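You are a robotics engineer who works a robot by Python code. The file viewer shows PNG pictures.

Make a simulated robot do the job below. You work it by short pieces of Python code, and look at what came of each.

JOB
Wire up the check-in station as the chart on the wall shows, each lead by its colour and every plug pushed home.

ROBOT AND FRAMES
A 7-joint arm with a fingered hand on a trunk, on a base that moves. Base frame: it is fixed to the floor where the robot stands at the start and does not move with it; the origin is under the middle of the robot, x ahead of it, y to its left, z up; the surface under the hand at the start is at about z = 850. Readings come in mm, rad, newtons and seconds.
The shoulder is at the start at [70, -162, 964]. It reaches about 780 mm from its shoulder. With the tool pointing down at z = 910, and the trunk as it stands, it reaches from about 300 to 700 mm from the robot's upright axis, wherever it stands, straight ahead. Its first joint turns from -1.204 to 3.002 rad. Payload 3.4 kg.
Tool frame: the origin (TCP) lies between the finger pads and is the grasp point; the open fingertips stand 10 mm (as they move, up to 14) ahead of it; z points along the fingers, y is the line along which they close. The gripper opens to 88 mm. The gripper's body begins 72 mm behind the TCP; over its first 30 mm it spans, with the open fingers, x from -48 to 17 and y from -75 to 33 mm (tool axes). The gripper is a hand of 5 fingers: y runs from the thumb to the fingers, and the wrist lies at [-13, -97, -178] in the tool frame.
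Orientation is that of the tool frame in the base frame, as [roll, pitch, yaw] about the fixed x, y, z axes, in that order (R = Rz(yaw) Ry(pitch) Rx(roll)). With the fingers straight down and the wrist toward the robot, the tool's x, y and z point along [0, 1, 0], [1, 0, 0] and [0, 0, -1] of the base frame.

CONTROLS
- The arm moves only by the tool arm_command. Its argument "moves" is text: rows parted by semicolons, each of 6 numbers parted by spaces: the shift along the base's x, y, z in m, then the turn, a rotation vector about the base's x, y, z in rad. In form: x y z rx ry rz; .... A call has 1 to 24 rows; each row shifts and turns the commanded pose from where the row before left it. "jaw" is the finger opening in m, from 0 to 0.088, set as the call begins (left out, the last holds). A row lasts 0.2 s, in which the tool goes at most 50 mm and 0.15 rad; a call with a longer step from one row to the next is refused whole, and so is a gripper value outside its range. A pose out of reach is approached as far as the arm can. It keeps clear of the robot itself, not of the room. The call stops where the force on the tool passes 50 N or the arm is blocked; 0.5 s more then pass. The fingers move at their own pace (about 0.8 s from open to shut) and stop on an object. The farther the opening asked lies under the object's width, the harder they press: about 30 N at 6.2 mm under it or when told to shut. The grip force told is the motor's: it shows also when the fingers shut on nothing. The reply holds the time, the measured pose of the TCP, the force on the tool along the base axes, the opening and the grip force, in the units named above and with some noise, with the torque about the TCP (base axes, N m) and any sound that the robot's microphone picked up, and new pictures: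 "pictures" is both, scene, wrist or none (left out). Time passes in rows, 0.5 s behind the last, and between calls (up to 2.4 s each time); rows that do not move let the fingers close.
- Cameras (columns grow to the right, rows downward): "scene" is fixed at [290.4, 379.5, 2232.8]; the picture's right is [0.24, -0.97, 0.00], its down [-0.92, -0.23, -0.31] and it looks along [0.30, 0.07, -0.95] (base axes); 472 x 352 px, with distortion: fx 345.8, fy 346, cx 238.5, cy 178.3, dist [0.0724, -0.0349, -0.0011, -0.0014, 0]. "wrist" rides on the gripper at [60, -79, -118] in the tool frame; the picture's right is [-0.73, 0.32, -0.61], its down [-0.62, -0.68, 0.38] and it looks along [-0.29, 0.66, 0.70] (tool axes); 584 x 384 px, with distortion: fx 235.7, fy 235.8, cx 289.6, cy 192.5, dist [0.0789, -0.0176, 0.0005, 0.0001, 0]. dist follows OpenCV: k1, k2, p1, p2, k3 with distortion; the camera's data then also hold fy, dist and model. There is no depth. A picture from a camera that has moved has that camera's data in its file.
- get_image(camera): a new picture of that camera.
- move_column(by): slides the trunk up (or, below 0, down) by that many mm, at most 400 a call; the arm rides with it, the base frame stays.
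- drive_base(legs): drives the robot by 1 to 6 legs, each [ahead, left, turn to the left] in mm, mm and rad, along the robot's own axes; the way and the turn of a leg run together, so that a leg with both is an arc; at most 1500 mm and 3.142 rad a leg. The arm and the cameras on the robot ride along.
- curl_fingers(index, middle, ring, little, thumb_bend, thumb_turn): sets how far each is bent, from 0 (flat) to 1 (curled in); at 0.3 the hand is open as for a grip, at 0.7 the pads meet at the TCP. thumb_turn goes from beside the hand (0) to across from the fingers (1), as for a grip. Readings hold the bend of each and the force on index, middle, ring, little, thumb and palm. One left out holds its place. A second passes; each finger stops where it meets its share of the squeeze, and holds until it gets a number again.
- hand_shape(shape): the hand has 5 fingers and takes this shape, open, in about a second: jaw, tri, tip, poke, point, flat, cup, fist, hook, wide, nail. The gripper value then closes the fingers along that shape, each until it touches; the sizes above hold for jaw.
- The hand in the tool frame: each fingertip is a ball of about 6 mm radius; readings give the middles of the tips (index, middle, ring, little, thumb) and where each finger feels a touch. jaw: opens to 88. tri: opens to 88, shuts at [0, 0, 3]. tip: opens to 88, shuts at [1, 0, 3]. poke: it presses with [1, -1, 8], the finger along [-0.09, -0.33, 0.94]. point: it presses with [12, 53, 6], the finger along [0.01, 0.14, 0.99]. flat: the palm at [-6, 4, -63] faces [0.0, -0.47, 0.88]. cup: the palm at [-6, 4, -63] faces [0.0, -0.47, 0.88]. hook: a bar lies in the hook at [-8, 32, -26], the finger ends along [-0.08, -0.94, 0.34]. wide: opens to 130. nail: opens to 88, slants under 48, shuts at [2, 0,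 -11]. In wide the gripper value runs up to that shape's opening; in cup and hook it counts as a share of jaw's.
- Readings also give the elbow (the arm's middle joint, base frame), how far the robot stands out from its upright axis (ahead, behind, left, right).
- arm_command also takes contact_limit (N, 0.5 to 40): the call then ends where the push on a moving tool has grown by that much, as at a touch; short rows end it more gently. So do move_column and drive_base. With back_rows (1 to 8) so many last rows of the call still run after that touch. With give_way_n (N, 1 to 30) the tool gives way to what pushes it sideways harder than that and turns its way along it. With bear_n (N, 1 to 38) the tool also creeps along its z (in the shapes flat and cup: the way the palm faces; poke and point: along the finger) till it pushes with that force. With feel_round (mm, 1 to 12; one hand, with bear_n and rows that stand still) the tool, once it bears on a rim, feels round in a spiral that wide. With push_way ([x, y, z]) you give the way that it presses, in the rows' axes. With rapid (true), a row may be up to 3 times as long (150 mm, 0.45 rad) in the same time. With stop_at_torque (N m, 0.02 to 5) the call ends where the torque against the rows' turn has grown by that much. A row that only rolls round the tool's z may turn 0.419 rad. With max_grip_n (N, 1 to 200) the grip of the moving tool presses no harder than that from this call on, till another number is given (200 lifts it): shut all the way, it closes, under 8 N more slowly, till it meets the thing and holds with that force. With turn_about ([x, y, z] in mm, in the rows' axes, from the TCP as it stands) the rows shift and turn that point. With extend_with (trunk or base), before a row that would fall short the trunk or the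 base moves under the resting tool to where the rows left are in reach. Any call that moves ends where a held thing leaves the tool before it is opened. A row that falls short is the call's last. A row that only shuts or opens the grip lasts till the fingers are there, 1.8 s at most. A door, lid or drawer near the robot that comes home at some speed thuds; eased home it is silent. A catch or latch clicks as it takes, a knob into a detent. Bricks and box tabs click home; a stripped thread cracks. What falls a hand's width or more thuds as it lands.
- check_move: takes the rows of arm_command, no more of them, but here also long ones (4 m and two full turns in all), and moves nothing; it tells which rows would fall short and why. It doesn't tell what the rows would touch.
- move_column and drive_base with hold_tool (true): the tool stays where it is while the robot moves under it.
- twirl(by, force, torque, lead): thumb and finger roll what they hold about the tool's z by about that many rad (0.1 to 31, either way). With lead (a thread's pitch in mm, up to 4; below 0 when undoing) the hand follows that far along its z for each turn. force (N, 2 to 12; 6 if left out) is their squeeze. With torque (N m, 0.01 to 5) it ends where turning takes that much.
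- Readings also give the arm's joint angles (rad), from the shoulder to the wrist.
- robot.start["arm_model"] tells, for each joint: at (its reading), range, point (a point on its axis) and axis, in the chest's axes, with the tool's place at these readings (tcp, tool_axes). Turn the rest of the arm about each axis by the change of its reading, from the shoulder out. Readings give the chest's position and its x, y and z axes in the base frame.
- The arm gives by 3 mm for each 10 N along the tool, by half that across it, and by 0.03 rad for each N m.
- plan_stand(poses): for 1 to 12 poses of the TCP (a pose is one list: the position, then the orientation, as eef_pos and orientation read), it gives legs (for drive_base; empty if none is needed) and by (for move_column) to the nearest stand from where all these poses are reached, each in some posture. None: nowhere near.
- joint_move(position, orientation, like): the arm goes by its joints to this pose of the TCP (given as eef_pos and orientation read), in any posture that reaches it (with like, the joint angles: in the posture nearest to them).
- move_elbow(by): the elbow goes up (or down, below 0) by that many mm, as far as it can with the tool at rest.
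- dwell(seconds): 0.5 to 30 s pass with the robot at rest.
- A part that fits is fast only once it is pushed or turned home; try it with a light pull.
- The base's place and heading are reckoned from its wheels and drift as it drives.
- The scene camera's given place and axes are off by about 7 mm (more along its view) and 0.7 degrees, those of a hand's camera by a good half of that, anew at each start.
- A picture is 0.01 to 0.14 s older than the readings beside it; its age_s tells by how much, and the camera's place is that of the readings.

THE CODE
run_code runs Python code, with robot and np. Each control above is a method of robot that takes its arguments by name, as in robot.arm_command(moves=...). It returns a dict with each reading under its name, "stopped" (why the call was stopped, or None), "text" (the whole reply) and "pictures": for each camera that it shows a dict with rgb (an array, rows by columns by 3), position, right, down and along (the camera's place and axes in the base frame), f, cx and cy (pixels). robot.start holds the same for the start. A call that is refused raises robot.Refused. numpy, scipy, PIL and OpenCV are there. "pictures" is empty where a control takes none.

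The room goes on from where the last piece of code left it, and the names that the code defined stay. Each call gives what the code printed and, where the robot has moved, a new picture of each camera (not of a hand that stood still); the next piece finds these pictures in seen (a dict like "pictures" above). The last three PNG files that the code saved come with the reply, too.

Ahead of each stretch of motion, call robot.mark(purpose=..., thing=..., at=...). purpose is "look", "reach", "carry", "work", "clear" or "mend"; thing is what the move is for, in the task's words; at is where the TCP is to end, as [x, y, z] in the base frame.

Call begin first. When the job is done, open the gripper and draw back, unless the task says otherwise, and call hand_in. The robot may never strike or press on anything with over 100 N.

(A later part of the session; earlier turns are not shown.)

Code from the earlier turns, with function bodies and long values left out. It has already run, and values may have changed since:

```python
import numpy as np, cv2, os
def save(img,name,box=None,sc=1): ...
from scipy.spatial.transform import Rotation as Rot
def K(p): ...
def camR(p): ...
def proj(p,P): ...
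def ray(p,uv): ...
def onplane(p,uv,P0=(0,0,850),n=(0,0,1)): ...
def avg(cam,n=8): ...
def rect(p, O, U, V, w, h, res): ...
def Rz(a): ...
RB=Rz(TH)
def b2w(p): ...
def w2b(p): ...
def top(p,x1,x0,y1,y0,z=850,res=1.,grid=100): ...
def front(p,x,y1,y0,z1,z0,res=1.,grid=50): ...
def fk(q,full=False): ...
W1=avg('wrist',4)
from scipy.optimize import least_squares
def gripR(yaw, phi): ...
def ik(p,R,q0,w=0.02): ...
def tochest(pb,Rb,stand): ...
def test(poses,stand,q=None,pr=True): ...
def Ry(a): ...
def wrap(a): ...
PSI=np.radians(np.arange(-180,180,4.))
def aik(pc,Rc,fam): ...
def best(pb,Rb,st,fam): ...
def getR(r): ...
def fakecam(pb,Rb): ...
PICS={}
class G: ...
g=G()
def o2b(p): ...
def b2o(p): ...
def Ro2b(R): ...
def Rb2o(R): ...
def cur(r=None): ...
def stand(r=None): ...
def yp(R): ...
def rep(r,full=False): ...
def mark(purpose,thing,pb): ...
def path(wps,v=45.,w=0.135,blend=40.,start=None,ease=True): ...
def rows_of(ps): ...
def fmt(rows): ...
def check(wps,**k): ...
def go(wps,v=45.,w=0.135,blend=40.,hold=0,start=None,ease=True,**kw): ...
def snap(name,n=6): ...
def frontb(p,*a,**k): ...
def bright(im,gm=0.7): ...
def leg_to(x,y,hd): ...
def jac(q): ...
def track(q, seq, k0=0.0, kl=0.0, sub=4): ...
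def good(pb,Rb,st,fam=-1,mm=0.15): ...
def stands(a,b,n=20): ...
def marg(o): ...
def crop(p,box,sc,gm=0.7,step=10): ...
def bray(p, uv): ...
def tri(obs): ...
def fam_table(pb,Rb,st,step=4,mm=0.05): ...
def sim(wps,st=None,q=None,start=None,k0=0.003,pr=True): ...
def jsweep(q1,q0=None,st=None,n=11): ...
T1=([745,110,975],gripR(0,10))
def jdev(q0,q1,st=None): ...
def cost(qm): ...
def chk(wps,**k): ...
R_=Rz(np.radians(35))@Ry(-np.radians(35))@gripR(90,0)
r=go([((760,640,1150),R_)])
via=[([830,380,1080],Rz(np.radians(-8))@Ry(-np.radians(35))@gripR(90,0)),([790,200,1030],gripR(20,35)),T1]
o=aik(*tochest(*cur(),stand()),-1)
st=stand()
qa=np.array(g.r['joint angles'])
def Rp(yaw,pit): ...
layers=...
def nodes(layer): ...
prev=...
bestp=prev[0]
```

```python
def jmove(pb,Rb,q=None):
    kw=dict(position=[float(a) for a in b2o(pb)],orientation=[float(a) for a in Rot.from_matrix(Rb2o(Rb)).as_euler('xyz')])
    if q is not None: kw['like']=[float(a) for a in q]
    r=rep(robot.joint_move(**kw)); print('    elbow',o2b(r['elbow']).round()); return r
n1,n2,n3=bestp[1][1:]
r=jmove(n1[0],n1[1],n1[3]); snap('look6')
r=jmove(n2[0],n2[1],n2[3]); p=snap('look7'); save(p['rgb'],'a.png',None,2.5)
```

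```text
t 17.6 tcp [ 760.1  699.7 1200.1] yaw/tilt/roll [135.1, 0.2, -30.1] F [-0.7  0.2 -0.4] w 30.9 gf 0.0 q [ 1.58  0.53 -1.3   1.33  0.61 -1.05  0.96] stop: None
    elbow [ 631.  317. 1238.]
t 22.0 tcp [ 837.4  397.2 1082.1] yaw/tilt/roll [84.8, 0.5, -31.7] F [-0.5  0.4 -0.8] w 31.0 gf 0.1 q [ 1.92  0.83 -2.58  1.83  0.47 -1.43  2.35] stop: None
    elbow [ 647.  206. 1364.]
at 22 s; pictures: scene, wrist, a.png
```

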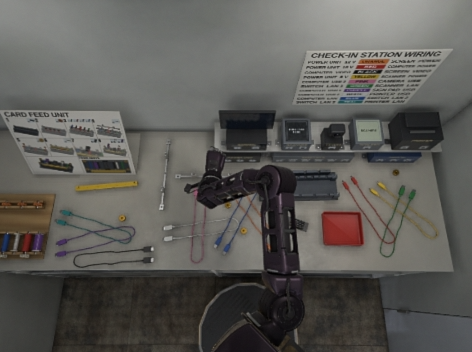

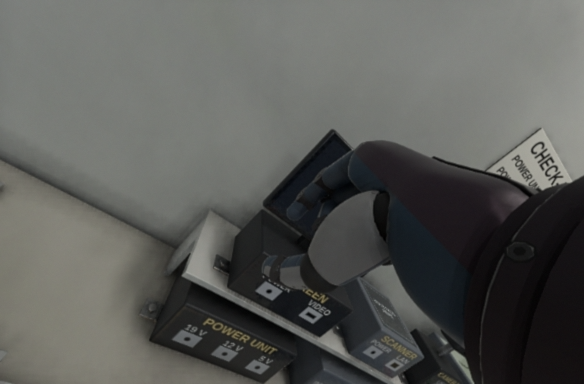

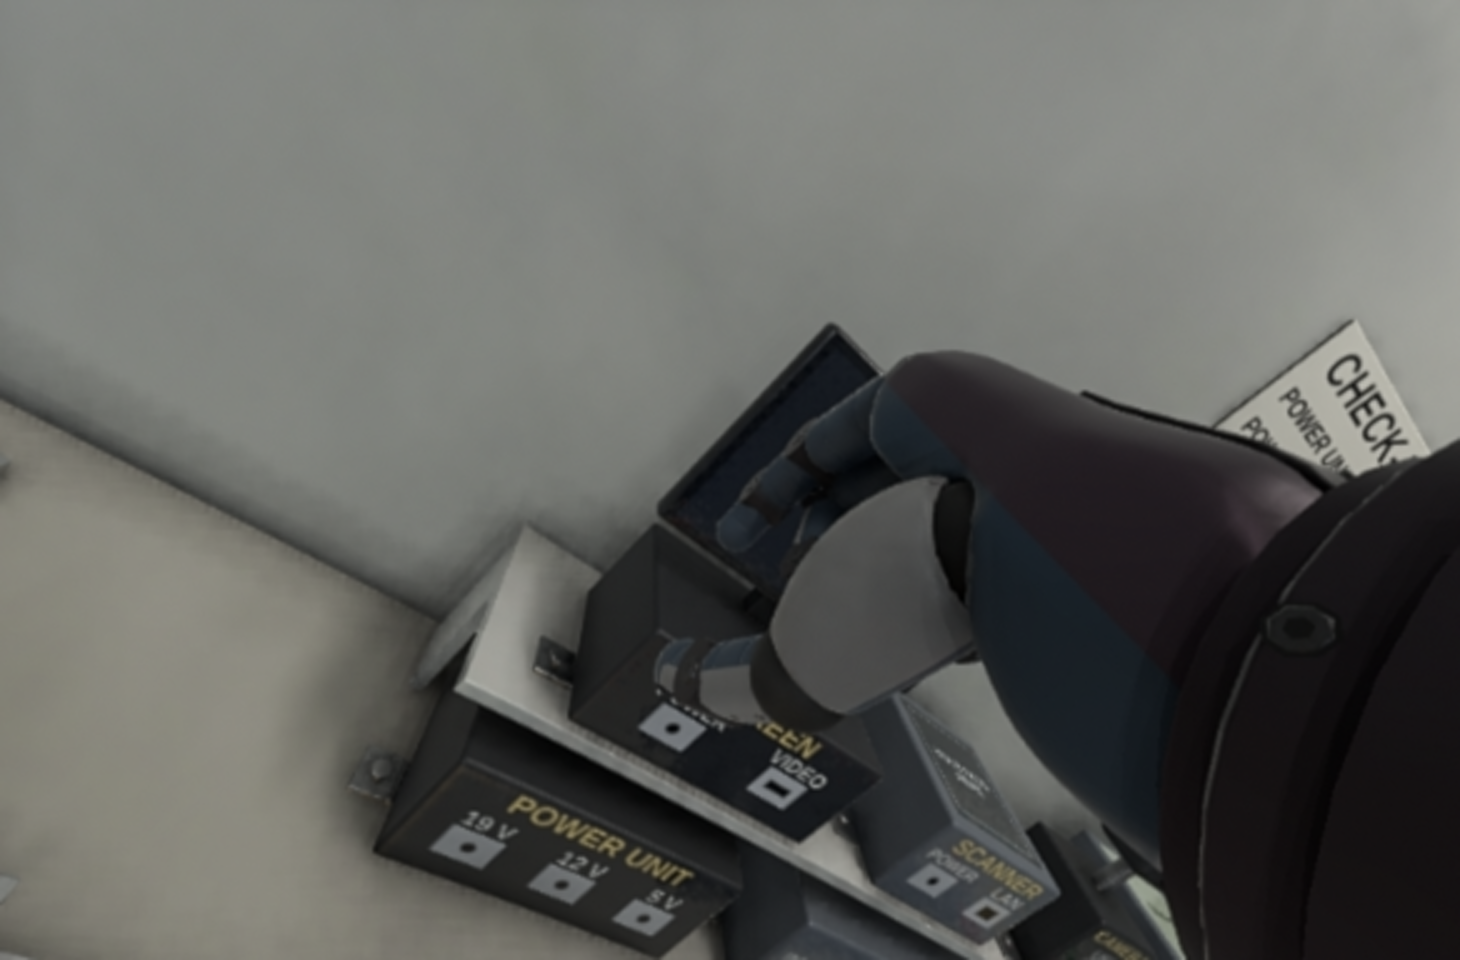

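```python
def pose6(pb,Rb): return [float(a) for a in b2o(pb)]+[float(a) for a in Rot.from_matrix(Rb2o(Rb)).as_euler('xyz')]
st=stand(); print(st)
def ranges(pb,Rb,st,mm=0.03):
    out=[]
    for fam in(-1,1):
        o=aik(*tochest(pb,Rb,st),fam)
        if o is None: return 'far'
        ok=o[1]>mm; segs=[];s=None
        for i in range(91):
            if i<90 and ok[i]:
                if s is None: s=i
            elif s is not None: segs.append((round(np.degrees(PSI[s])),round(np.degrees(PSI[i-1])),round(float(o[1][s:i].max()),2)));s=None
        out.append(segs)
    return out
for pb_,R_ in[([700,0,860],gripR(-90,35)),([600,0,860],gripR(-90,35)),([885,137,875],gripR(0,35)),([885,290,875],gripR(0,35)),([885,29,875],gripR(0,35)),T1,([815,-135,860],gripR(30,35)),([700,0,860],gripR(-40,35)),(n2[0],n2[1])]:
    c=robot.plan_stand(poses=[pose6(pb_,R_)]); print(pb_,yp(R_),c['text'].replace('\n',' '),ranges(pb_,R_,st))
print(g.r['text'])
```

```text
(np.float64(174.96138759503725), np.float64(257.56764713530924), np.float64(46.932709401919595), 1310.6)
[700, 0, 860] (np.float64(-90.0), np.float64(35.0), np.float64(-0.0)) legs: [] by: -200.0 [[], [(104, 116, 0.07)]]
[600, 0, 860] (np.float64(-90.0), np.float64(35.0), np.float64(-0.0)) legs: [] by: 0.0 [[(-160, -140, 0.19), (68, 116, 0.28)], [(-160, -140, 0.19), (68, 116, 0.32)]]
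[885, 137, 875] (np.float64(0.0), np.float64(35.0), np.float64(-0.0)) legs: [] by: -100.0 [[(-152, -152, 0.05), (-100, 108, 0.57), (124, 124, 0.08)], [(-152, -92, 0.36), (-36, 128, 0.57)]]
[885, 290, 875] (np.float64(0.0), np.float64(35.0), np.float64(-0.0)) legs: [[75.0, 75.0, 0.0]] by: -100.0 [[(-92, -80, 0.05), (-36, 108, 0.46), (136, 136, 0.03)], [(-148, -80, 0.26), (-36, 136, 0.48)]]
[885, 29, 875] (np.float64(0.0), np.float64(35.0), np.float64(-0.0)) legs: [] by: -100.0 [[(-160, -160, 0.04), (-116, 108, 0.73)], [(-160, -96, 0.52), (-36, 120, 0.73)]]
[745, 110, 975] (np.float64(0.0), np.float64(10.0), np.float64(-0.0)) legs: [] by: 0.0 [[(48, 132, 0.43), (144, 148, 0.1)], [(-180, -132, 0.27), (48, 148, 0.43), (172, 176, 0.09)]]
[815, -135, 860] (np.float64(30.0), np.float64(35.0), np.float64(-0.0)) legs: [] by: -200.0 [[(-180, -132, 0.77), (-120, 80, 0.77), (156, 176, 0.77)], [(-180, -128, 0.49), (-108, 4, 0.49), (156, 176, 0.45)]]
[700, 0, 860] (np.float64(-40.0), np.float64(35.0), np.float64(-0.0)) legs: [] by: 0.0 [[(-156, -136, 0.17), (16, 112, 0.48)], [(-156, -136, 0.17), (16, 120, 0.48)]]
(830, 400, 1080) (np.float64(85.0), np.float64(0.0), np.float64(-35.0)) legs: [] by: 0.0 [[(-24, 40, 0.34), (132, 136, 0.08)], [(-24, 28, 0.34), (132, 136, 0.08)]]
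time_s: 22.0
eef_pos: [716.1, 588.4, 1082.1]
orientation: [2.588, -0.009, 1.731]
ft_force: [-0.6, 0.3, -0.8]
moment: [0.03, -0.02, 0.0]
grip_width: 31.0
gripper_force: 0.1
shape: tip
bend: [0.55, 0.93, 0.95, 0.96, 0.56, 1.0]
finger forces: [0.0, 0.1, 0.1, 0.0, 0.1, 0.0]
fingertips: [[0.5, 22.0, 3.2], [-7.4, -3.6, -40.1], [-20.3, -6.1, -46.3], [-30.6, -6.6, -52.2], [-0.6, -22.2, 3.5]]
joint angles: [1.923, 0.833, -2.58, 1.826, 0.466, -1.433, 2.354]
elbow: [577.8, 357.0, 1364.1]
trunk travel left (down, up): [-715.0, 225.0]
robot x, y, heading: [107.3, 292.3, 1.064]
stands out: [574.0, 261.0, 261.0, 460.0]
chest position: [111.1, 290.1, 1310.6]
chest axes: [[0.4796, 0.8775, -0.0006], [-0.8775, 0.4796, 0.0021], [0.0021, -0.0005, 1.0]]
at 22 s; pictures: scene, wrist
```

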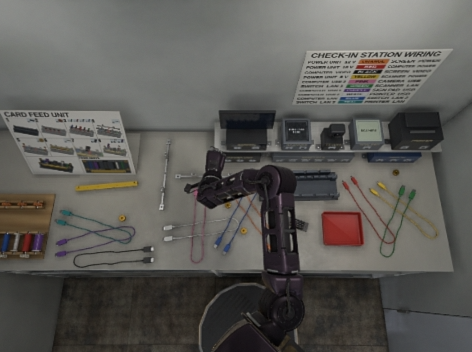

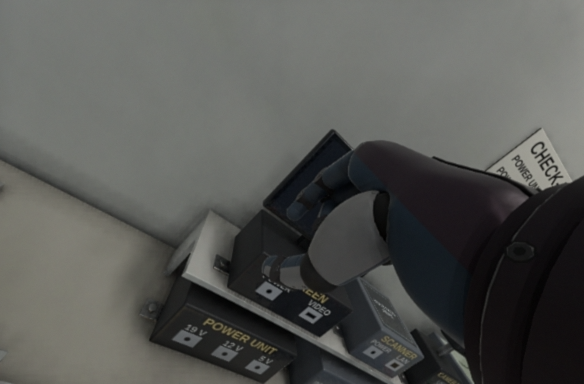

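```python
OUT=(np.degrees(PSI)>=-150)&(np.degrees(PSI)<=-50)
def mo(pb,Rb,st,fam):
    o=aik(*tochest(pb,Rb,st),fam)
    if o is None: return -1,None
    q,m,el=o; sc=np.minimum(m,np.abs(np.pi/2-q[:,1])+0.05); sc=np.where(OUT&(q[:,1]<1.57),sc,-0.9); i=sc.argmax(); return sc[i],q[i]
ys=list(range(50,600,50)); print('dy',ys)
for zz in(875,975):
 for fam in(-1,1):
  for hd in(0,15,30,45):
    for z in(1150,1230,1310):
        print(zz,fam,'%3d'%hd,z,' '.join('%5.2f'%mo([885,0,zz],gripR(0,35),(180,y,hd,z),fam)[0] for y in ys))
```

```text
dy [50, 100, 150, 200, 250, 300, 350, 400, 450, 500, 550]
875 -1   0 1150 -1.00  0.20  0.23  0.24  0.29  0.36  0.44  0.53 -1.00 -1.00 -1.00
875 -1   0 1230 -1.00 -1.00 -1.00  0.37  0.40  0.43 -1.00 -1.00 -1.00 -1.00 -1.00
875 -1   0 1310 -1.00 -1.00 -1.00 -1.00 -1.00 -1.00 -1.00 -1.00 -1.00 -1.00 -1.00
875 -1  15 1150  0.05  0.05  0.08  0.11  0.17  0.25  0.35  0.46  0.59  0.40 -1.00
875 -1  15 1230  0.14  0.10  0.12  0.16  0.22  0.31  0.41  0.55  0.22 -1.00 -1.00
875 -1  15 1310 -1.00 -1.00 -1.00  0.38  0.43  0.30 -1.00 -1.00 -1.00 -1.00 -1.00
875 -1  30 1150 -0.06 -0.05  0.00  0.07  0.14  0.22  0.29  0.30  0.40  0.52 -1.00
875 -1  30 1230 -0.02  0.00  0.04  0.09  0.18  0.28  0.38  0.48  0.60 -1.00 -1.00
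875 -1  30 1310  0.14  0.13  0.17  0.23  0.32  0.43  0.58 -1.00 -1.00 -1.00 -1.00
875 -1  45 1150 -0.07 -0.06 -0.01  0.06  0.11  0.17  0.25  0.36  0.46  0.46 -1.00
875 -1  45 1230  0.02  0.00  0.02  0.10  0.20  0.30  0.41  0.51  0.57 -1.00 -1.00
875 -1  45 1310  0.04  0.08  0.14  0.22  0.32  0.45  0.61 -1.00 -1.00 -1.00 -1.00
875 1   0 1150 -1.00  0.20  0.23  0.26  0.30  0.37  0.44  0.53 -1.00 -1.00 -1.00
875 1   0 1230 -1.00 -1.00 -1.00  0.39  0.44  0.43 -1.00 -1.00 -1.00 -1.00 -1.00
875 1   0 1310 -1.00 -1.00 -1.00 -1.00 -1.00 -1.00 -1.00 -1.00 -1.00 -1.00 -1.00
875 1  15 1150  0.13  0.14  0.18  0.20  0.23  0.30  0.38  0.46  0.59  0.40 -1.00
875 1  15 1230  0.22  0.23  0.25  0.30  0.34  0.42  0.50  0.56  0.22 -1.00 -1.00
875 1  15 1310 -1.00 -1.00 -1.00  0.40  0.43  0.30 -1.00 -1.00 -1.00 -1.00 -1.00
875 1  30 1150  0.07  0.10  0.12  0.14  0.18  0.27  0.29  0.27  0.29  0.36 -1.00
875 1  30 1230  0.16  0.19  0.22  0.26  0.33  0.42  0.42  0.40  0.44 -1.00 -1.00
875 1  30 1310  0.31  0.32  0.36  0.42  0.50  0.51  0.57 -1.00 -1.00 -1.00 -1.00
875 1  45 1150  0.02  0.02  0.05  0.09  0.11  0.17  0.25  0.28  0.33  0.36 -1.00
875 1  45 1230  0.14  0.18  0.21  0.27  0.23  0.25  0.28  0.31  0.38 -1.00 -1.00
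875 1  45 1310  0.28  0.32  0.37  0.46  0.43  0.39  0.41 -1.00 -1.00 -1.00 -1.00
975 -1   0 1150  0.09  0.14  0.16  0.19  0.22  0.26  0.32  0.40  0.49 -1.00 -1.00
975 -1   0 1230 -1.00  0.18  0.22  0.24  0.28  0.34  0.41  0.49  0.38 -1.00 -1.00
975 -1   0 1310 -1.00 -1.00  0.32  0.31  0.35  0.42  0.46 -1.00 -1.00 -1.00 -1.00
975 -1  15 1150  0.07  0.09  0.10  0.12  0.15  0.19  0.25  0.32  0.43  0.54 -1.00
975 -1  15 1230  0.05  0.05  0.07  0.11  0.18  0.25  0.34  0.44  0.56  0.51 -1.00
975 -1  15 1310  0.10  0.08  0.11  0.14  0.20  0.29  0.39  0.51  0.49 -1.00 -1.00
975 -1  30 1150 -0.02 -0.01  0.00  0.03  0.03  0.08  0.16  0.15  0.21  0.31  0.27
975 -1  30 1230 -0.07 -0.04  0.00  0.06  0.13  0.22  0.26  0.27  0.36  0.47 -1.00
975 -1  30 1310 -0.04 -0.02  0.02  0.08  0.17  0.25  0.36  0.43  0.54 -1.00 -1.00
975 -1  45 1150 -0.10 -0.14 -0.20 -0.22 -0.15 -0.07  0.03  0.13  0.24  0.37 -1.00
975 -1  45 1230 -0.09 -0.08 -0.01 -0.00  0.06  0.12  0.22  0.31  0.42  0.45 -1.00
975 -1  45 1310 -0.01 -0.02  0.01  0.09  0.18  0.28  0.37  0.47  0.59 -1.00 -1.00
975 1   0 1150  0.09  0.14  0.16  0.19  0.22  0.26  0.32  0.40  0.49 -1.00 -1.00
975 1   0 1230 -1.00  0.18  0.22  0.24  0.29  0.34  0.41  0.49  0.38 -1.00 -1.00
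975 1   0 1310 -1.00 -1.00  0.32  0.34  0.38  0.46  0.46 -1.00 -1.00 -1.00 -1.00
975 1  15 1150  0.07  0.09  0.10  0.12  0.15  0.19  0.25  0.32  0.43  0.54 -1.00
975 1  15 1230  0.11  0.13  0.16  0.18  0.21  0.27  0.36  0.44  0.56  0.51 -1.00
975 1  15 1310  0.18  0.21  0.22  0.27  0.31  0.39  0.46  0.55  0.49 -1.00 -1.00
975 1  30 1150 -0.01 -0.01  0.00  0.03  0.03  0.08  0.16  0.15  0.21  0.28  0.27
975 1  30 1230  0.05  0.08  0.10  0.13  0.17  0.22  0.26  0.26  0.28  0.34 -1.00
975 1  30 1310  0.13  0.17  0.18  0.24  0.28  0.37  0.39  0.37  0.38 -1.00 -1.00
975 1  45 1150 -0.10 -0.14 -0.20 -0.22 -0.15 -0.07  0.03  0.13  0.24  0.29 -1.00
975 1  45 1230  0.00 -0.01 -0.01 -0.00  0.06  0.12  0.22  0.26  0.31  0.36 -1.00
975 1  45 1310  0.12  0.12  0.17  0.23  0.19  0.25  0.28  0.31  0.37 -1.00 -1.00
at 22 s; pictures: none, as the robot has not moved
```

```python
st=stand()
for T in[([745,70,960],gripR(90,0)),([745,70,960],gripR(90,10)),([745,70,960],gripR(80,0))]:
    print(ranges(*T,st),mo(*T,st,-1))
    for via in([],[([790,300,980],gripR(90,0))],[([800,380,1000],gripR(90,0))]):
        wps=via+[T,([748,62,880],gripR(90,0)),([700,62,880],gripR(90,0))]
        print(chk(wps)); sim(wps)
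    break
```

```text
[[(-168, -32, 0.62), (88, 172, 0.3)], [(-180, -172, 0.18), (-132, -40, 0.35), (88, 176, 0.3)]] (np.float64(0.35202084612385653), array([-0.79989915,  0.75560789,  0.79856558,  1.89711363,  0.64429375,
       -1.04100956,  0.6393999 ]))
every row is in reach
   [745  70 960] err 3.6 marg 0.00 [ 1.54  1.97 -2.21  1.9   0.51 -0.64  1.43] elbow [ 487.  -75. 1298.] low 1286.0
   [748  62 880] err 66.7 marg 0.00 [ 1.74  1.77 -2.57  1.67  0.09 -0.49  1.97] elbow [ 534.  -42. 1280.] low 1278.0
   [700  62 880] err 40.9 marg 0.00 [ 1.44  1.76 -2.57  1.83 -0.16 -0.61  2.28] elbow [ 533.  -44. 1293.] low 1285.0
every row is in reach
   [790 300 980] err 3.6 marg 0.00 [ 1.73  1.27 -2.34  1.83  0.67 -1.    1.84] elbow [ 628.   83. 1309.] low 1309.0
   [745  70 960] err 0.0 marg 0.25 [ 1.54  1.97 -2.21  1.9   0.51 -0.64  1.42] elbow [ 486.  -75. 1297.] low 1291.0
   [748  62 880] err 68.0 marg 0.00 [ 1.74  1.78 -2.57  1.67  0.09 -0.49  1.96] elbow [ 533.  -42. 1279.] low 1277.0
   [700  62 880] err 42.9 marg 0.00 [ 1.44  1.76 -2.57  1.83 -0.16 -0.61  2.27] elbow [ 533.  -44. 1293.] low 1285.0
every row is in reach
   [ 800  380 1000] err 3.6 marg 0.00 [ 1.74  1.03 -2.3   1.69  0.83 -1.04  1.86] elbow [ 647.  155. 1322.] low 1322.0
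   [745  70 960] err 0.0 marg 0.28 [ 1.55  1.97 -2.22  1.9   0.51 -0.64  1.42] elbow [ 485.  -75. 1296.] low 1291.0
   [748  62 880] err 70.1 marg 0.00 [ 1.76  1.79 -2.57  1.67  0.1  -0.49  1.94] elbow [ 532.  -43. 1278.] low 1276.0
   [700  62 880] err 46.0 marg 0.00 [ 1.45  1.76 -2.57  1.83 -0.15 -0.61  2.27] elbow [ 532.  -44. 1293.] low 1284.0
at 22 s; pictures: scene, wrist
```

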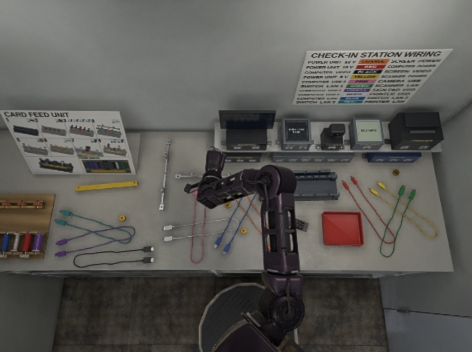

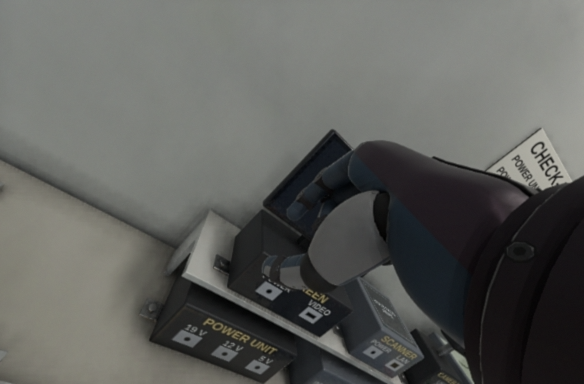

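```python
mark('reach','grey frame that blocks the computer sockets',[748,62,880])
r=rep(robot.drive_base(legs=[leg_to(176,285,20)])); print(np.round(stand(),1))
snap('look8')
T=([735,70,965],gripR(90,0))
wps=[T,([748,62,880],gripR(90,0)),([700,62,880],gripR(90,0)),([700,62,960],gripR(90,0)),([815,-135,930],gripR(30,35)),([815,-135,860],gripR(30,35))]
print(chk(wps[:3])); print(chk(wps)); sim(wps)
```

```text
t 23.6 tcp [ 829.4  110.7 1082.4] yaw/tilt/roll [58.1, 0.5, -31.6] F [-0.3 -0.4  0. ] w 31.0 gf 0.1 q [ 1.92  0.83 -2.58  1.83  0.46 -1.43  2.35] stop: None
[ 178.5  288.3   20.5 1310.1]
every row is in reach
every row is in reach
   [735  70 965] err 5.4 marg 0.00 [ 1.7   1.36 -2.35  1.84  0.56 -0.68  1.5 ] elbow [ 486.  -86. 1302.] low 1302.0
   [748  62 880] err 0.0 marg 0.24 [ 1.32  1.18 -2.22  1.56  0.3  -0.51  1.81] elbow [ 518.  -52. 1260.] low 1260.0
   [700  62 880] err 0.0 marg 0.35 [ 1.26  1.29 -2.18  1.75  0.15 -0.62  1.88] elbow [ 494.  -75. 1262.] low 1260.0
   [700  62 960] err 0.0 marg 0.37 [ 1.52  1.47 -2.18  1.96  0.47 -0.73  1.5 ] elbow [ 457. -105. 1292.] low 1262.0
   [ 815 -135  930] err 0.0 marg 0.12 [ 1.05  1.32 -1.93  1.09  0.18 -0.31  2.89] elbow [ 482.  -82. 1251.] low 1251.0
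   [ 815 -135  860] err 0.0 marg 0.01 [ 0.64  1.09 -1.49  0.73 -0.03 -0.18  2.98] elbow [ 487.  -47. 1178.] low 1178.0
at 24 s; pictures: scene, wrist
```

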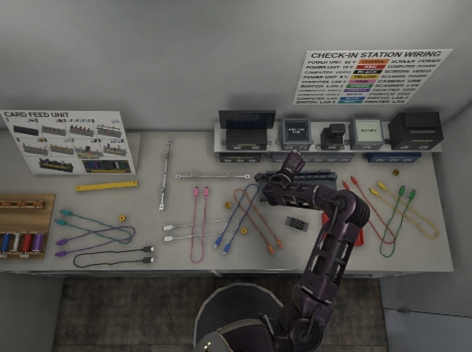

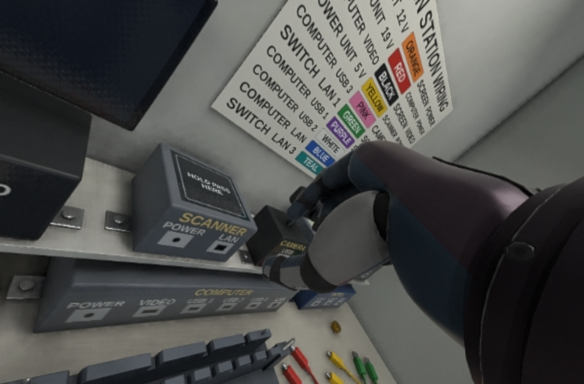

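```python
r=go([T]); print(np.round(stand(),1),o2b(r['elbow']).round())
p=snap('look9'); save(bright(p['rgb'],0.8),'a.png',None,2.5)
```

```text
t 26.3 tcp [736.8  69.1 965.4] yaw/tilt/roll [89.7, 0.2, -0.3] F [0.8 0.7 0.2] w 31.0 gf 0.0 q [ 1.74  1.35 -2.37  1.86  0.57 -0.7   1.5 ] stop: None
     joints allow a turn about the tool's z of: [2.094, -0.349]
[ 178.5  288.3   20.5 1303.8] [ 487.  -88. 1301.]
at 26 s; pictures: scene, wrist, a.png
```

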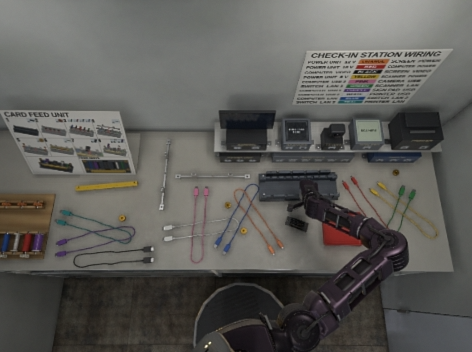

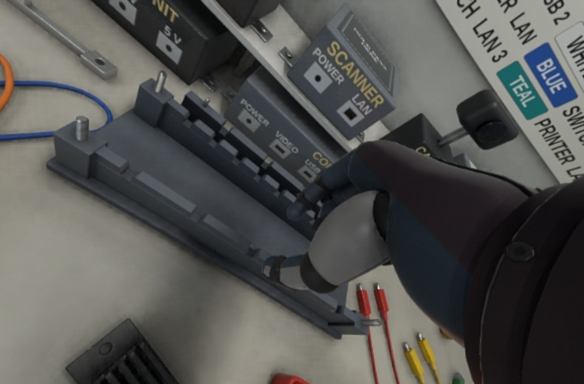

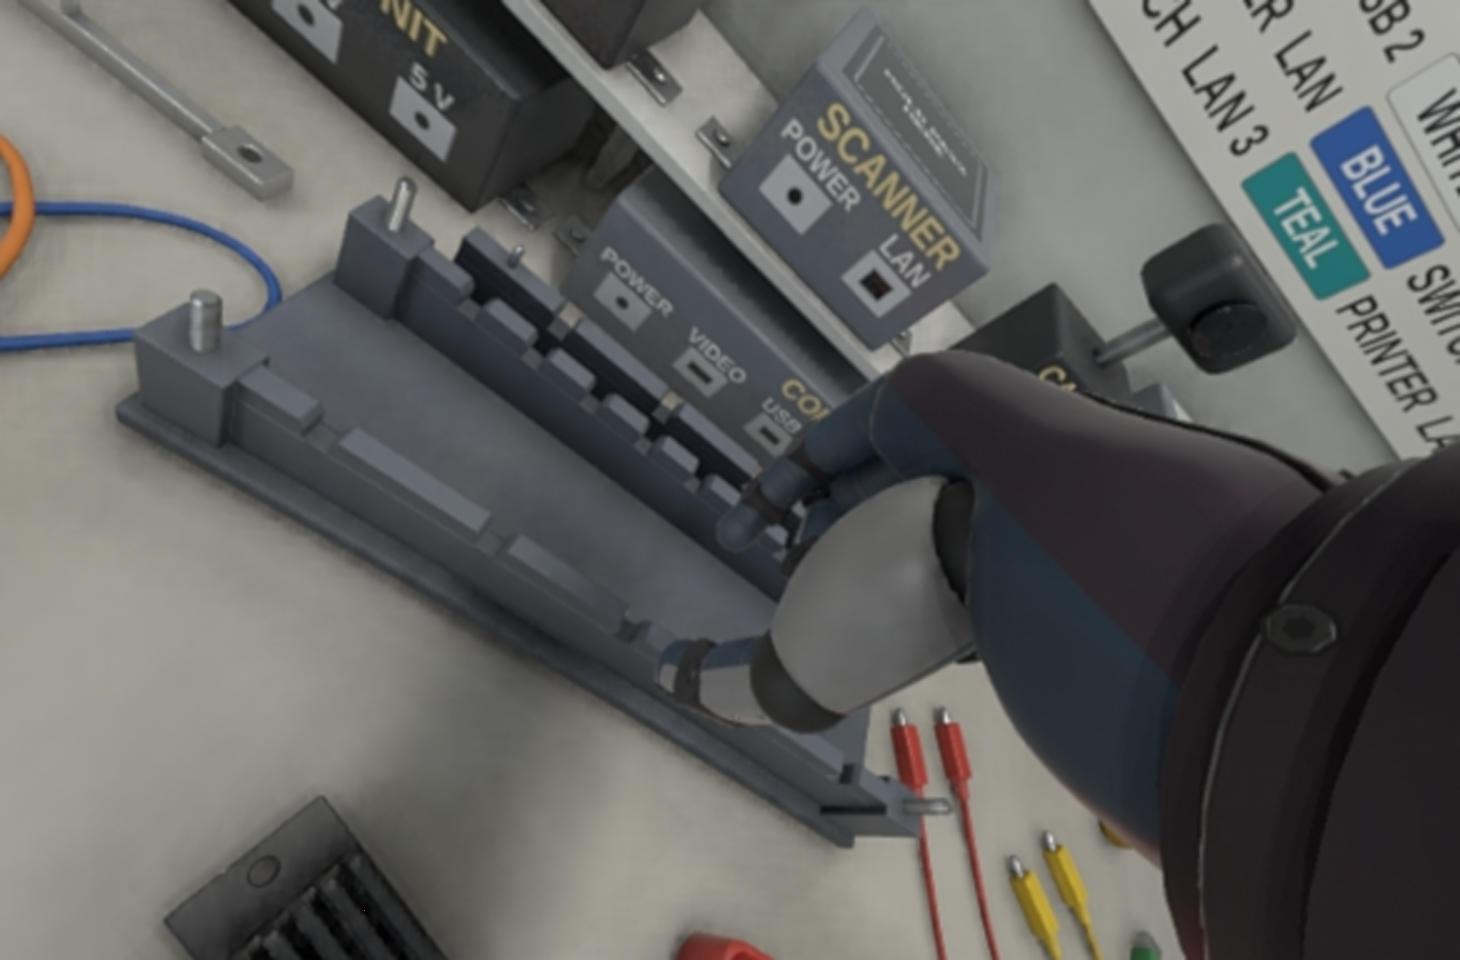

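```python
# nominal mount
ms=[];mr=[]
for k,p in PICS.items():
    if p.get('r'):
        R=getR(p['r']); ms.append(R.T@(p['position']-np.array(p['r']['eef_pos']))); mr.append(camR(p)@R); print(k,ms[-1].round(1),Rot.from_matrix(mr[-1]@mr[0].T).as_rotvec().round(4))
CAMP=np.mean(ms,0); CAMR=Rot.from_matrix(np.array(mr)).mean().as_matrix(); print(CAMP,CAMR)
SK={'PU19':(0,345,'p'),'PU12':(0,291,'p'),'PU5':(0,237,'p'),'cPOW':(0,137,'p'),'cVID':(0,83,'v'),'USB1':(0,29,'u'),'USB2':(0,-24,'u'),'USB3':(0,-78,'u'),'cLAN':(0,-132,'l'),'LAN1':(0,-276,'l'),'LAN2':(0,-330,'l'),'LAN3':(0,-385,'l'),
'sPOW':(1,305,'p'),'sVID':(1,228,'v'),'scPOW':(1,100,'p'),'scLAN':(1,48,'l'),'cam':(1,-60,'u'),'sign':(1,-189,'u'),'prUSB':(1,-327,'u'),'prLAN':(1,-396,'l')}
SP={k:np.array([[907,917][v[0]],v[1],[873,977][v[0]]],float) for k,v in SK.items()}
g.dcam=np.zeros(6)
def bcam(p,dcam=None,odo=None,noise=None):
    # camera dict with pose in the true bench frame
    dcam=g.dcam if dcam is None else dcam
    dth,off=(p['dth'],p['off']) if odo is None else odo
    M=Rz(dth)@RB.T; C=camR(p)@M.T; o=M@np.array(p['position'],float)+off
    o=o+C.T@dcam[:3]; C=Rot.from_rotvec(dcam[3:]).as_matrix()@C
    if noise is not None: o=o+noise[:3]; C=C@Rot.from_rotvec(noise[3:]).as_matrix()
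    q=dict(p); q.update(position=o,right=C[0],down=C[1],along=C[2]); return q
HOLE={'p':(6.5,6.5),'v':(15.5,5.5),'u':(13.5,5.5),'l':(13,9.5)}
def sock_templ(kind,res,sig):
    a,b=np.meshgrid(np.arange(-17,17.01,res),np.arange(-11,13.01,res))
    t=np.where((abs(a)<14)&(abs(b)<10),1.,0.25); w,h=HOLE[kind]
    t[(a*a+b*b<(w/2)**2) if kind=='p' else ((abs(a)<w/2)&(abs(b)<h/2))]=0.05
    return cv2.GaussianBlur(t.astype(np.float32),(0,0),sig/res)
# mask of the hand in the wrist picture
HM=np.zeros((384,584),np.uint8)
cv2.fillPoly(HM,[np.array([(283,212),(296,190),(320,168),(352,145),(372,136),(432,152),(540,182),(584,170),(584,384),(464,384),(462,345),(420,315),(388,270),(335,296),(285,296),(258,275),(262,252),(300,248),(306,225)])],1)
def find_sock(c,k,rng=10,res=0.25):
    P=SP[k]; uv=proj(c,P+np.array([[0,17,11],[0,-17,11],[0,17,-13],[0,-17,-13],[0,0,0]]))
    if np.isnan(uv).any() or (uv<2).any() or (uv[:,0]>581).any() or (uv[:,1]>381).any(): return None
    if HM[uv[:,1].astype(int),uv[:,0].astype(int)].any(): return None
    d=np.linalg.norm(P-c['position']); cosv=(P-c['position'])[0]/d
    if cosv<0.22: return None
    im=rect(c,P+[0,17+rng,11+rng],[0,-1,0],[0,0,-1],34+2*rng+res*1.01,24+2*rng+res*1.01,res).mean(2).astype(np.float32)
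    t=sock_templ(SK[k][2],res,0.7*d/236); m=cv2.matchTemplate(im,t,cv2.TM_CCOEFF_NORMED)
    j,i=np.unravel_index(m.argmax(),m.shape)
    Q=P+[0,rng-i*res,rng-j*res]; return proj(c,Q)[0],float(m.max()),Q-P
OBS={}
def detect(name,rng=10,thr=0.72,pr=True):
    c=bcam(PICS[name]); OBS[name]={}; s=''
    for k in SK:
        o=find_sock(c,k,rng)
        if o and o[1]>thr and np.abs(o[2]).max()<rng: OBS[name][k]=o[0]
        if o: s+=' %s(%.1f,%.1f|%.2f)'%(k,o[2][1],o[2][2],o[1])
    if pr: print(name,s)
for k in PICS: detect(k,14)
```

```text
look1 [  60.6  -78.8 -117.8] [0. 0. 0.]
look2 [  59.9  -79.4 -116.7] [-0.0002 -0.0003  0.0001]
look3 [  61.2  -80.1 -116.4] [-0.0019  0.002  -0.0014]
look4 [  59.2  -80.  -116.9] [-0.003  -0.0007 -0.0007]
look5 [  60.9  -80.  -117.7] [-0.0037  0.0031 -0.0001]
look6 [  60.4  -78.5 -116.1] [-0.001   0.0018  0.0021]
look7 [  60.3  -78.5 -116.8] [-0.0036  0.003   0.0004]
look8 [  59.9  -78.7 -116.6] [-0.0017  0.0027 -0.0002]
look9 [  61.   -78.9 -116.8] [-0.0022  0.0028  0.0006]
[  60.38587493  -79.22077391 -116.84830504] [[-0.72567101  0.32236474 -0.60785077]
 [-0.62366259 -0.68131038  0.38322468]
 [-0.29059691  0.65718882  0.69545402]]
look1  cPOW(-1.5,4.8|0.96) cVID(-1.0,4.8|0.95) USB1(-0.8,5.0|0.94) USB2(-1.2,5.5|0.94) USB3(-0.8,5.8|0.95) cLAN(-0.2,6.0|0.96) LAN1(1.2,6.8|0.98) sVID(5.0,-1.0|0.98) scPOW(4.2,-0.2|0.98) scLAN(3.5,-0.2|0.98) cam(1.2,0.5|0.98) sign(-1.5,1.0|0.97) prUSB(-3.8,1.8|0.98) prLAN(-4.8,2.2|0.97)
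w1  cVID(1.8,-3.5|0.94) USB1(1.8,-3.2|0.94) USB2(0.8,-3.0|0.93) USB3(0.5,-2.8|0.95) cLAN(0.8,-2.2|0.95) LAN1(1.2,-1.5|0.97) LAN2(-0.5,-1.2|0.96) LAN3(-1.0,-1.0|0.95) cam(3.0,-6.8|0.99) sign(-0.8,-6.2|0.98) prUSB(-4.0,-5.5|0.98) prLAN(-5.2,-5.2|0.96)
look2  cPOW(-1.8,3.8|0.96) cVID(-1.5,3.8|0.95) USB1(-1.0,4.0|0.95) USB2(-1.5,4.5|0.94) USB3(-1.0,4.8|0.95) cLAN(-0.5,5.0|0.96) LAN1(1.0,5.8|0.98) sVID(4.8,-2.2|0.98) scPOW(3.8,-1.5|0.98) scLAN(3.0,-1.2|0.97) cam(0.8,-0.5|0.99) sign(-1.8,0.0|0.98) prUSB(-3.8,0.8|0.98) prLAN(-4.5,1.2|0.97)
look3  cVID(-1.2,2.8|0.95) USB1(-1.0,3.0|0.94) USB2(-1.5,3.5|0.94) USB3(-1.2,4.0|0.94) scPOW(4.0,0.2|0.97) scLAN(3.2,0.5|0.97) cam(0.5,1.2|0.99) sign(-2.2,2.0|0.98)
look4 
look5 
look6 
look7  PU19(9.0,3.2|0.98) PU12(11.5,4.0|0.98) sVID(14.0,0.5|0.30) scPOW(8.8,1.8|0.35) scLAN(14.0,14.0|0.20)
look8  cPOW(-4.5,-0.8|0.96) cVID(-4.2,-0.2|0.92) USB1(-4.0,0.8|0.92) USB2(-4.2,1.5|0.89) USB3(-3.5,2.5|0.89) cLAN(-2.2,3.0|0.86) LAN1(2.5,5.2|0.76) LAN2(3.0,7.0|0.61) LAN3(4.5,7.0|0.59) scPOW(9.8,-1.2|0.97) scLAN(9.8,-1.0|0.96)
look9  PU5(13.2,-1.5|0.99) cPOW(0.2,-0.5|0.97) cVID(0.5,-0.2|0.95) scPOW(10.0,-6.2|0.97) scLAN(9.5,-6.0|0.97)
at 26 s; pictures: none, as the robot has not moved
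```

```python
def fuse(p):
    # average the picture's own pose with the one from the arm reading
    if p.get('r') and not p.get('fused'):
        R=getR(p['r']); o=np.array(p['r']['eef_pos'])+R@CAMP
        C=Rot.from_matrix(np.array([CAMR@R.T,camR(p)])).mean().as_matrix()
        p.update(position=(o+p['position'])/2,right=C[0],down=C[1],along=C[2],fused=True)
    return p
for p in PICS.values(): fuse(p)
STAND={'w1':0,'look1':0,'look2':0,'look3':0,'look4':1,'look5':1,'look6':1,'look7':1,'look8':2,'look9':2}
KEYS=list(SK); EXTRA={}   # EXTRA[name]={pic:uv}
def ba(fixcam=False,pr=True,names=None):
    names=names or [k for k in OBS if len(OBS[k])>0]
    sts=sorted(set(STAND[k] for k in names)); ex=[e for e in EXTRA if sum(n in names for n in EXTRA[e])>1]
    def unpack(x):
        dc=x[:6]; lay=x[6:10]; ys=x[10:30]; i=30
        od={s:x[i+3*j:i+3*j+3] for j,s in enumerate(sts)}; i+=3*len(sts)
        nz={k:x[i+6*j:i+6*j+6] for j,k in enumerate(names)}; i+=6*len(names)
        return dc,lay,ys,od,nz,x[i:].reshape(-1,3)
    def pts(lay,ys): return {k:np.array([lay[SK[k][0]],ys[j],lay[2+SK[k][0]]]) for j,k in enumerate(KEYS)}
    def res(x):
        dc,lay,ys,od,nz,E=unpack(x); P=pts(lay,ys); out=[dc[:3]/3,dc[3:]/0.006,(ys-y0)/30]
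        for s in sts: out.append(od[s]/([0.02,0.05,0.05] if s==0 else [0.05,30,30]))
        for k in names:
            c=bcam(PICS[k],dc,(od[STAND[k]][0],np.r_[od[STAND[k]][1:],0]),nz[k]); out+= [nz[k][:3]/0.6,nz[k][3:]/0.0016]
            ks=list(OBS[k]); out.append(((proj(c,[P[a] for a in ks])-np.array([OBS[k][a] for a in ks]))/0.2).ravel())
            for j,e in enumerate(ex):
                if k in EXTRA[e]: out.append((proj(c,E[j])[0]-EXTRA[e][k])/0.6)
        return np.nan_to_num(np.concatenate(out),nan=50)
    y0=np.array([SP[k][1] for k in KEYS])
    x0=np.r_[g.dcam,SP['cLAN'][0],SP['cam'][0],SP['cLAN'][2],SP['cam'][2],y0,np.concatenate([ODO.get(s,np.zeros(3)) for s in sts]),np.zeros(6*len(names)),np.ravel([tri([(PICS[n],uv) for n,uv in EXTRA[e].items()])[0] for e in ex])]
    s=least_squares(res,x0,loss='soft_l1',f_scale=2.,x_scale='jac',max_nfev=40)
    dc,lay,ys,od,nz,E=unpack(s.x); sd=np.sqrt(np.diag(np.linalg.inv(s.jac.T@s.jac)))
    g.dcam=dc.copy(); SP.update(pts(lay,ys)); ODO.update({a:b.copy() for a,b in od.items()})
    for k,p in PICS.items():
        if STAND.get(k) in od: o=od[STAND[k]]; p['dth']=o[0]; p['off']=np.r_[o[1:],0]
        if k in nz: p['nz']=nz[k].copy()
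    if pr:
        print('rms',np.sqrt(np.mean(s.fun**2)).round(2),'dcam',dc[:3].round(2),np.degrees(dc[3:]).round(2),'sd',sd[:3].round(2),np.degrees(sd[3:6]).round(2))
        print('lay',lay.round(1),sd[6:10].round(1),{k:round(float(y),1) for k,y in zip(KEYS,ys)})
        print('odo',{a:(round(float(np.degrees(b[0])),2),b[1:].round(1).tolist()) for a,b in od.items()}); 
        for j,e in enumerate(ex): print(e,E[j].round(1))
    return s
ODO={}
s=ba()
for k in PICS: detect(k,14 if k in('look7','look8','look9') else 5)
s=ba()
```

```text
rms 8.68 dcam [-0.03  0.11 -1.01] [ 0.04  0.   -0.25] sd [1.7  1.29 1.33] [0.18 0.12 0.09]
lay [905.8 920.3 875.9 972.4] [2.6 2.5 2.8 2.4] {'PU19': 400.0, 'PU12': 361.1, 'PU5': 739.7, 'cPOW': 136.3, 'cVID': 82.9, 'USB1': 29.4, 'USB2': -24.1, 'USB3': -77.8, 'cLAN': -131.3, 'LAN1': -274.1, 'LAN2': -329.8, 'LAN3': -385.1, 'sPOW': 305.0, 'sVID': 238.1, 'scPOW': 108.6, 'scLAN': 54.7, 'cam': -57.4, 'sign': -190.8, 'prUSB': -332.8, 'prLAN': -403.7}
odo {0: (-0.01, [-0.0, 0.0]), 1: (-7.37, [-37.9, -117.9]), 2: (-0.02, [-0.2, -0.1])}
look1  cPOW(0.2,2.8|0.96) cVID(0.0,2.8|0.95) USB1(0.2,2.8|0.94) USB2(0.2,2.8|0.94) USB3(0.2,2.8|0.95) cLAN(0.2,3.0|0.96) LAN1(0.8,3.0|0.98) sVID(0.0,2.0|0.98) scPOW(-0.8,2.2|0.98) scLAN(-0.2,2.2|0.98) cam(0.5,2.2|0.99) sign(0.8,2.2|0.97) prUSB(1.0,2.5|0.99) prLAN(1.0,2.5|0.98)
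w1  cVID(0.8,-3.2|0.94) USB1(0.5,-3.2|0.94) USB2(0.2,-3.2|0.94) USB3(0.0,-3.2|0.95) cLAN(-0.2,-3.2|0.96) LAN1(-0.8,-3.2|0.97) LAN2(-0.8,-3.2|0.96) LAN3(-1.2,-3.2|0.95) cam(0.2,-3.0|0.99) sign(-0.2,-3.0|0.98) prUSB(-1.0,-3.0|0.98) prLAN(-1.2,-3.2|0.97)
look2  cPOW(0.5,2.0|0.96) cVID(0.2,2.0|0.95) USB1(0.2,2.0|0.95) USB2(0.2,2.2|0.94) USB3(0.2,2.2|0.95) cLAN(0.2,2.2|0.96) LAN1(0.8,2.5|0.98) sVID(0.2,1.2|0.98) scPOW(-0.8,1.5|0.98) scLAN(-0.2,1.5|0.97) cam(0.5,1.8|0.99) sign(0.8,1.8|0.98) prUSB(1.0,2.0|0.99) prLAN(1.2,2.0|0.97)
look3  cVID(-1.0,1.8|0.95) USB1(-1.0,1.8|0.94) USB2(-1.0,2.0|0.94) USB3(-1.0,2.0|0.94) scPOW(-1.8,2.0|0.97) scLAN(-1.2,2.0|0.97) cam(-0.8,2.2|0.99) sign(-0.8,2.5|0.98)
look4 
look5  PU5(-1.0,-5.0|-0.17)
look6  PU5(5.0,-5.0|-0.09)
look7  cPOW(-14.0,0.2|0.45) cVID(-7.5,-8.8|0.20) USB1(13.5,-12.2|0.24) USB2(6.0,-9.2|0.20) USB3(-10.8,-14.0|0.22) sVID(-14.0,14.0|0.15) cam(-14.0,-6.5|0.15) sign(3.2,14.0|0.42) prUSB(-7.0,13.5|0.26) prLAN(-10.0,8.0|0.39)
look8  cPOW(-2.0,-1.8|0.96) cVID(-2.5,-1.5|0.93) USB1(-2.5,-1.0|0.92) USB2(-2.2,-0.5|0.89) USB3(-1.8,0.2|0.89) cLAN(-1.2,0.2|0.86) LAN1(1.8,1.8|0.76) LAN2(3.2,3.0|0.61) LAN3(4.8,2.8|0.59) scPOW(-1.0,-0.2|0.98) scLAN(-0.2,-0.2|0.97)
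look9  cPOW(0.0,-2.0|0.97) cVID(-0.2,-2.2|0.95) scPOW(-0.2,-2.5|0.98) scLAN(0.5,-2.5|0.98)
rms 0.26 dcam [-1.11  0.78 -4.86] [ 0.06 -0.12 -0.31] sd [1.53 1.04 1.16] [0.16 0.11 0.09]
lay [904.7 920.8 875.2 970.9] [2.2 2.1 2.1 1.9] {'PU19': 400.0, 'PU12': 361.1, 'PU5': 739.7, 'cPOW': 139.4, 'cVID': 85.5, 'USB1': 31.6, 'USB2': -22.2, 'USB3': -76.3, 'cLAN': -130.1, 'LAN1': -273.7, 'LAN2': -329.4, 'LAN3': -385.4, 'sPOW': 305.0, 'sVID': 243.1, 'scPOW': 111.4, 'scLAN': 57.5, 'cam': -55.2, 'sign': -189.9, 'prUSB': -333.5, 'prLAN': -405.2}
odo {0: (0.05, [-0.0, -0.0]), 2: (-0.21, [0.8, 5.1])}
at 26 s; pictures: none, as the robot has not moved
```

```python
for k,y in(('PU19',361),('PU12',306),('PU5',251),('sPOW',321)): SP[k][1]=y
ODO[1]=ODO[2].copy()
for k,p in PICS.items():
    if STAND[k]==1: p['dth']=ODO[2][0]; p['off']=np.r_[ODO[2][1:],0]
for k in('look7','look8','look9'): detect(k,10)
s=ba()
for k in PICS: detect(k,4,0.8)
s=ba()
```

```text
look7  PU19(-3.2,0.2|0.99) PU12(0.0,0.2|0.98) PU5(3.2,0.2|0.99) sVID(2.0,0.0|0.99) scPOW(2.0,0.0|0.97) scLAN(2.0,-0.2|0.97)
look8  cPOW(0.0,-0.5|0.96) cVID(0.0,-0.8|0.92) USB1(-0.2,-0.8|0.91) USB2(-0.2,-0.8|0.89) USB3(-0.2,-0.5|0.88) cLAN(-0.5,-1.0|0.85) LAN1(-0.2,-0.8|0.76) LAN2(-0.2,0.2|0.61) LAN3(0.0,-0.5|0.59) scPOW(0.0,-0.5|0.98) scLAN(-0.2,-0.5|0.96)
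look9  PU5(1.0,0.5|0.99) cPOW(0.0,0.2|0.97) cVID(0.0,0.0|0.95) scPOW(0.0,0.2|0.98) scLAN(0.0,0.0|0.98)
rms 0.25 dcam [-1.11  0.68 -4.88] [ 0.07 -0.13 -0.29] sd [1.44 1.03 1.14] [0.15 0.1  0.07]
lay [904.6 920.7 875.4 971.1] [2.1 2.1 2.  1.8] {'PU19': 355.4, 'PU12': 303.6, 'PU5': 251.8, 'cPOW': 139.2, 'cVID': 85.3, 'USB1': 31.4, 'USB2': -22.4, 'USB3': -76.4, 'cLAN': -130.2, 'LAN1': -273.7, 'LAN2': -329.5, 'LAN3': -385.5, 'sPOW': 321.0, 'sVID': 242.7, 'scPOW': 111.2, 'scLAN': 57.3, 'cam': -55.3, 'sign': -190.0, 'prUSB': -333.5, 'prLAN': -405.2}
odo {0: (0.05, [-0.0, 0.0]), 1: (-0.17, [0.7, 2.3]), 2: (-0.17, [0.9, 4.3])}
look1  cPOW(0.0,1.5|0.96) cVID(0.0,1.2|0.95) USB1(0.0,1.2|0.94) USB2(0.0,1.2|0.94) USB3(0.2,1.2|0.95) cLAN(0.2,1.2|0.96) LAN1(0.5,1.0|0.98) sVID(-0.2,1.2|0.99) scPOW(0.0,1.2|0.98) scLAN(0.0,1.0|0.97) cam(0.0,1.0|0.99) sign(0.2,1.0|0.97) prUSB(0.2,1.0|0.99) prLAN(0.2,1.0|0.98)
w1  cVID(0.8,-1.5|0.94) USB1(0.8,-1.5|0.94) USB2(0.5,-1.5|0.93) USB3(0.5,-1.5|0.95) cLAN(0.5,-1.5|0.95) LAN1(0.2,-1.2|0.97) LAN2(0.2,-1.2|0.96) LAN3(0.2,-1.2|0.95) cam(0.5,-1.2|0.99) sign(0.2,-1.2|0.97) prUSB(0.0,-1.0|0.99)
look2  cPOW(0.2,0.8|0.96) cVID(0.0,0.8|0.95) USB1(0.0,0.8|0.94) USB2(0.0,0.5|0.94) USB3(0.2,0.5|0.95) cLAN(0.2,0.8|0.96) LAN1(0.5,0.5|0.98) sVID(0.0,0.5|0.99) scPOW(0.0,0.5|0.98) scLAN(0.0,0.5|0.97) cam(0.0,0.5|0.99) sign(0.2,0.5|0.97) prUSB(0.5,0.5|0.99) prLAN(0.5,0.2|0.98)
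look3  cVID(-1.0,-0.2|0.95) USB1(-1.0,-0.2|0.94) USB2(-1.0,-0.2|0.94) USB3(-1.0,-0.2|0.94) scPOW(-1.0,-0.2|0.97) scLAN(-1.0,-0.2|0.97) cam(-1.0,-0.2|0.99) sign(-1.0,-0.2|0.97)
look4 
look5 
look6 
look7  PU19(0.2,0.0|0.99) PU12(0.0,0.0|0.98) PU5(0.0,0.0|0.99) sVID(0.0,-0.2|0.99) scPOW(0.0,0.0|0.97) scLAN(0.0,-0.2|0.97)
look8  cPOW(0.0,-0.5|0.96) cVID(0.0,-0.8|0.93) USB1(0.0,-0.5|0.91) USB2(0.0,-0.5|0.89) USB3(0.0,-0.2|0.88) cLAN(0.0,-0.5|0.85) LAN1(0.5,-0.2|0.76) LAN2(0.8,0.8|0.61) LAN3(1.2,0.2|0.59) scPOW(0.0,-0.2|0.98) scLAN(0.0,-0.5|0.96)
look9  PU5(0.0,0.2|0.99) cPOW(0.0,0.2|0.97) cVID(0.0,0.0|0.95) scPOW(0.0,0.0|0.98) scLAN(0.0,0.0|0.98)
rms 0.26 dcam [-0.93  0.41 -4.98] [ 0.08 -0.12 -0.29] sd [1.44 1.08 1.15] [0.15 0.11 0.07]
lay [904.5 920.6 875.5 971.2] [2.1 2.1 2.1 1.8] {'PU19': 355.8, 'PU12': 303.7, 'PU5': 251.9, 'cPOW': 139.2, 'cVID': 85.3, 'USB1': 31.5, 'USB2': -22.4, 'USB3': -76.4, 'cLAN': -130.2, 'LAN1': -273.7, 'LAN2': -329.3, 'LAN3': -385.3, 'sPOW': 321.0, 'sVID': 242.8, 'scPOW': 111.2, 'scLAN': 57.3, 'cam': -55.4, 'sign': -190.0, 'prUSB': -333.6, 'prLAN': -405.4}
odo {0: (0.05, [-0.0, -0.0]), 1: (-0.16, [0.6, 2.3]), 2: (-0.17, [0.7, 4.2])}
at 26 s; pictures: none, as the robot has not moved
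```

```python
def setodo(s): g.dth=ODO[s][0]; g.off=np.r_[ODO[s][1:],0]
setodo(2); g.sid=2
def C(name): p=PICS[name]; return bcam(p,noise=p.get('nz'))
def toolcam():
    Cm=CAMR; o=CAMP+Cm.T@g.dcam[:3]; Cm=Rot.from_rotvec(g.dcam[3:]).as_matrix()@Cm
    q=dict(W1); q.update(position=o,right=Cm[0],down=Cm[1],along=Cm[2]); return q
def circ(im,box,sc,c,P,rad,col=(0,255,0)):
    uv=proj(c,P)[0]; d=(np.array(P)-c['position'])@c['along']
    cv2.circle(im,(int((uv[0]-box[0]+.5)*sc),int((uv[1]-box[1]+.5)*sc)),int(rad*236/d*sc),col,1)
tc=toolcam(); box=(245,135,405,305); im=crop(PICS['look4'],box,6,0.6)
for f in PICS['look4']['r']['fingertips']: circ(im,box,6,tc,f,6)
save(im,'a.png')
def T3(obs):
    A=np.zeros((3,3));b=np.zeros(3);L=[]
    for n,uv in obs:
        c=C(n) if isinstance(n,str) else n; d=ray(c,uv)[0];o=c['position'];M=np.eye(3)-np.outer(d,d);A+=M;b+=M@o;L.append((o,M))
    x=np.linalg.solve(A,b); return x.round(1),[round(float(np.linalg.norm(M@(x-o))),1) for o,M in L]
for nm,a,b in[('wall corner',(144.5,303.5),(183.5,93.5)),('post',(143.5,329.5),(190,112.5)),('pin',(148,310),(189.3,99.8)),('fpin',(99.8,360),(173.3,128.7)),('plate',(150,331.5),(192.8,113.8)),('comp corner',(199.3,336.3),(228,121.2)),('red1',(149.5,366.3),(200.5,135.7)),('red2',(180.8,366.3),(220,138.5))]:
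    print(nm,*T3([('look1',a),('w1',b)]))
def topb(c,x1,x0,y1,y0,z=850,res=1.,grid=50,gm=0.7):
    im=bright(rect(c,[x1,y1,z],[0,-1,0],[-1,0,0],y1-y0,x1-x0,res),gm).astype(np.uint8).copy()
    if grid:
      for x in range(int(np.ceil(x0/grid))*grid,int(x1),grid):
        v=int((x1-x)/res); cv2.line(im,(0,v),(12,v),(255,255,0),1); cv2.putText(im,str(x),(14,v+4),0,0.4,(255,255,0),1)
        for y in range(int(np.ceil(y0/grid))*grid,int(y1),grid):
            u=int((y1-y)/res); cv2.drawMarker(im,(u,v),(0,255,255),0,5)
      for y in range(int(np.ceil(y0/grid))*grid,int(y1),grid):
        u=int((y1-y)/res); cv2.line(im,(u,0),(u,12),(255,255,0),1); cv2.putText(im,str(y),(u-12,24),0,0.4,(255,255,0),1)
    return im
save(np.vstack([topb(C('look9'),900,720,260,-120,z=880,res=0.3,grid=20),topb(C('w1'),900,720,260,-120,z=880,res=0.3,grid=20)]),'b.png')
save(crop(PICS['look9'],(30,60,400,350),4),'c.png')
```

```text
wall corner [853.4 -62.7 901.1] [0.2, 0.2]
post [828.9 -86.2 892.2] [0.1, 0.1]
pin [833.2 -76.3 915.3] [0.3, 0.3]
fpin [758.9 -78.3 913.6] [0.2, 0.2]
plate [858.4 -90.5 862.3] [0.1, 0.1]
comp corner [ 900.4 -157.8  857.3] [0.4, 0.4]
red1 [ 822.5 -120.8  857.4] [0.1, 0.1]
red2 [ 848.9 -157.4  850.9] [0.3, 0.3]
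at 26 s; pictures: a.png, b.png, c.png
```

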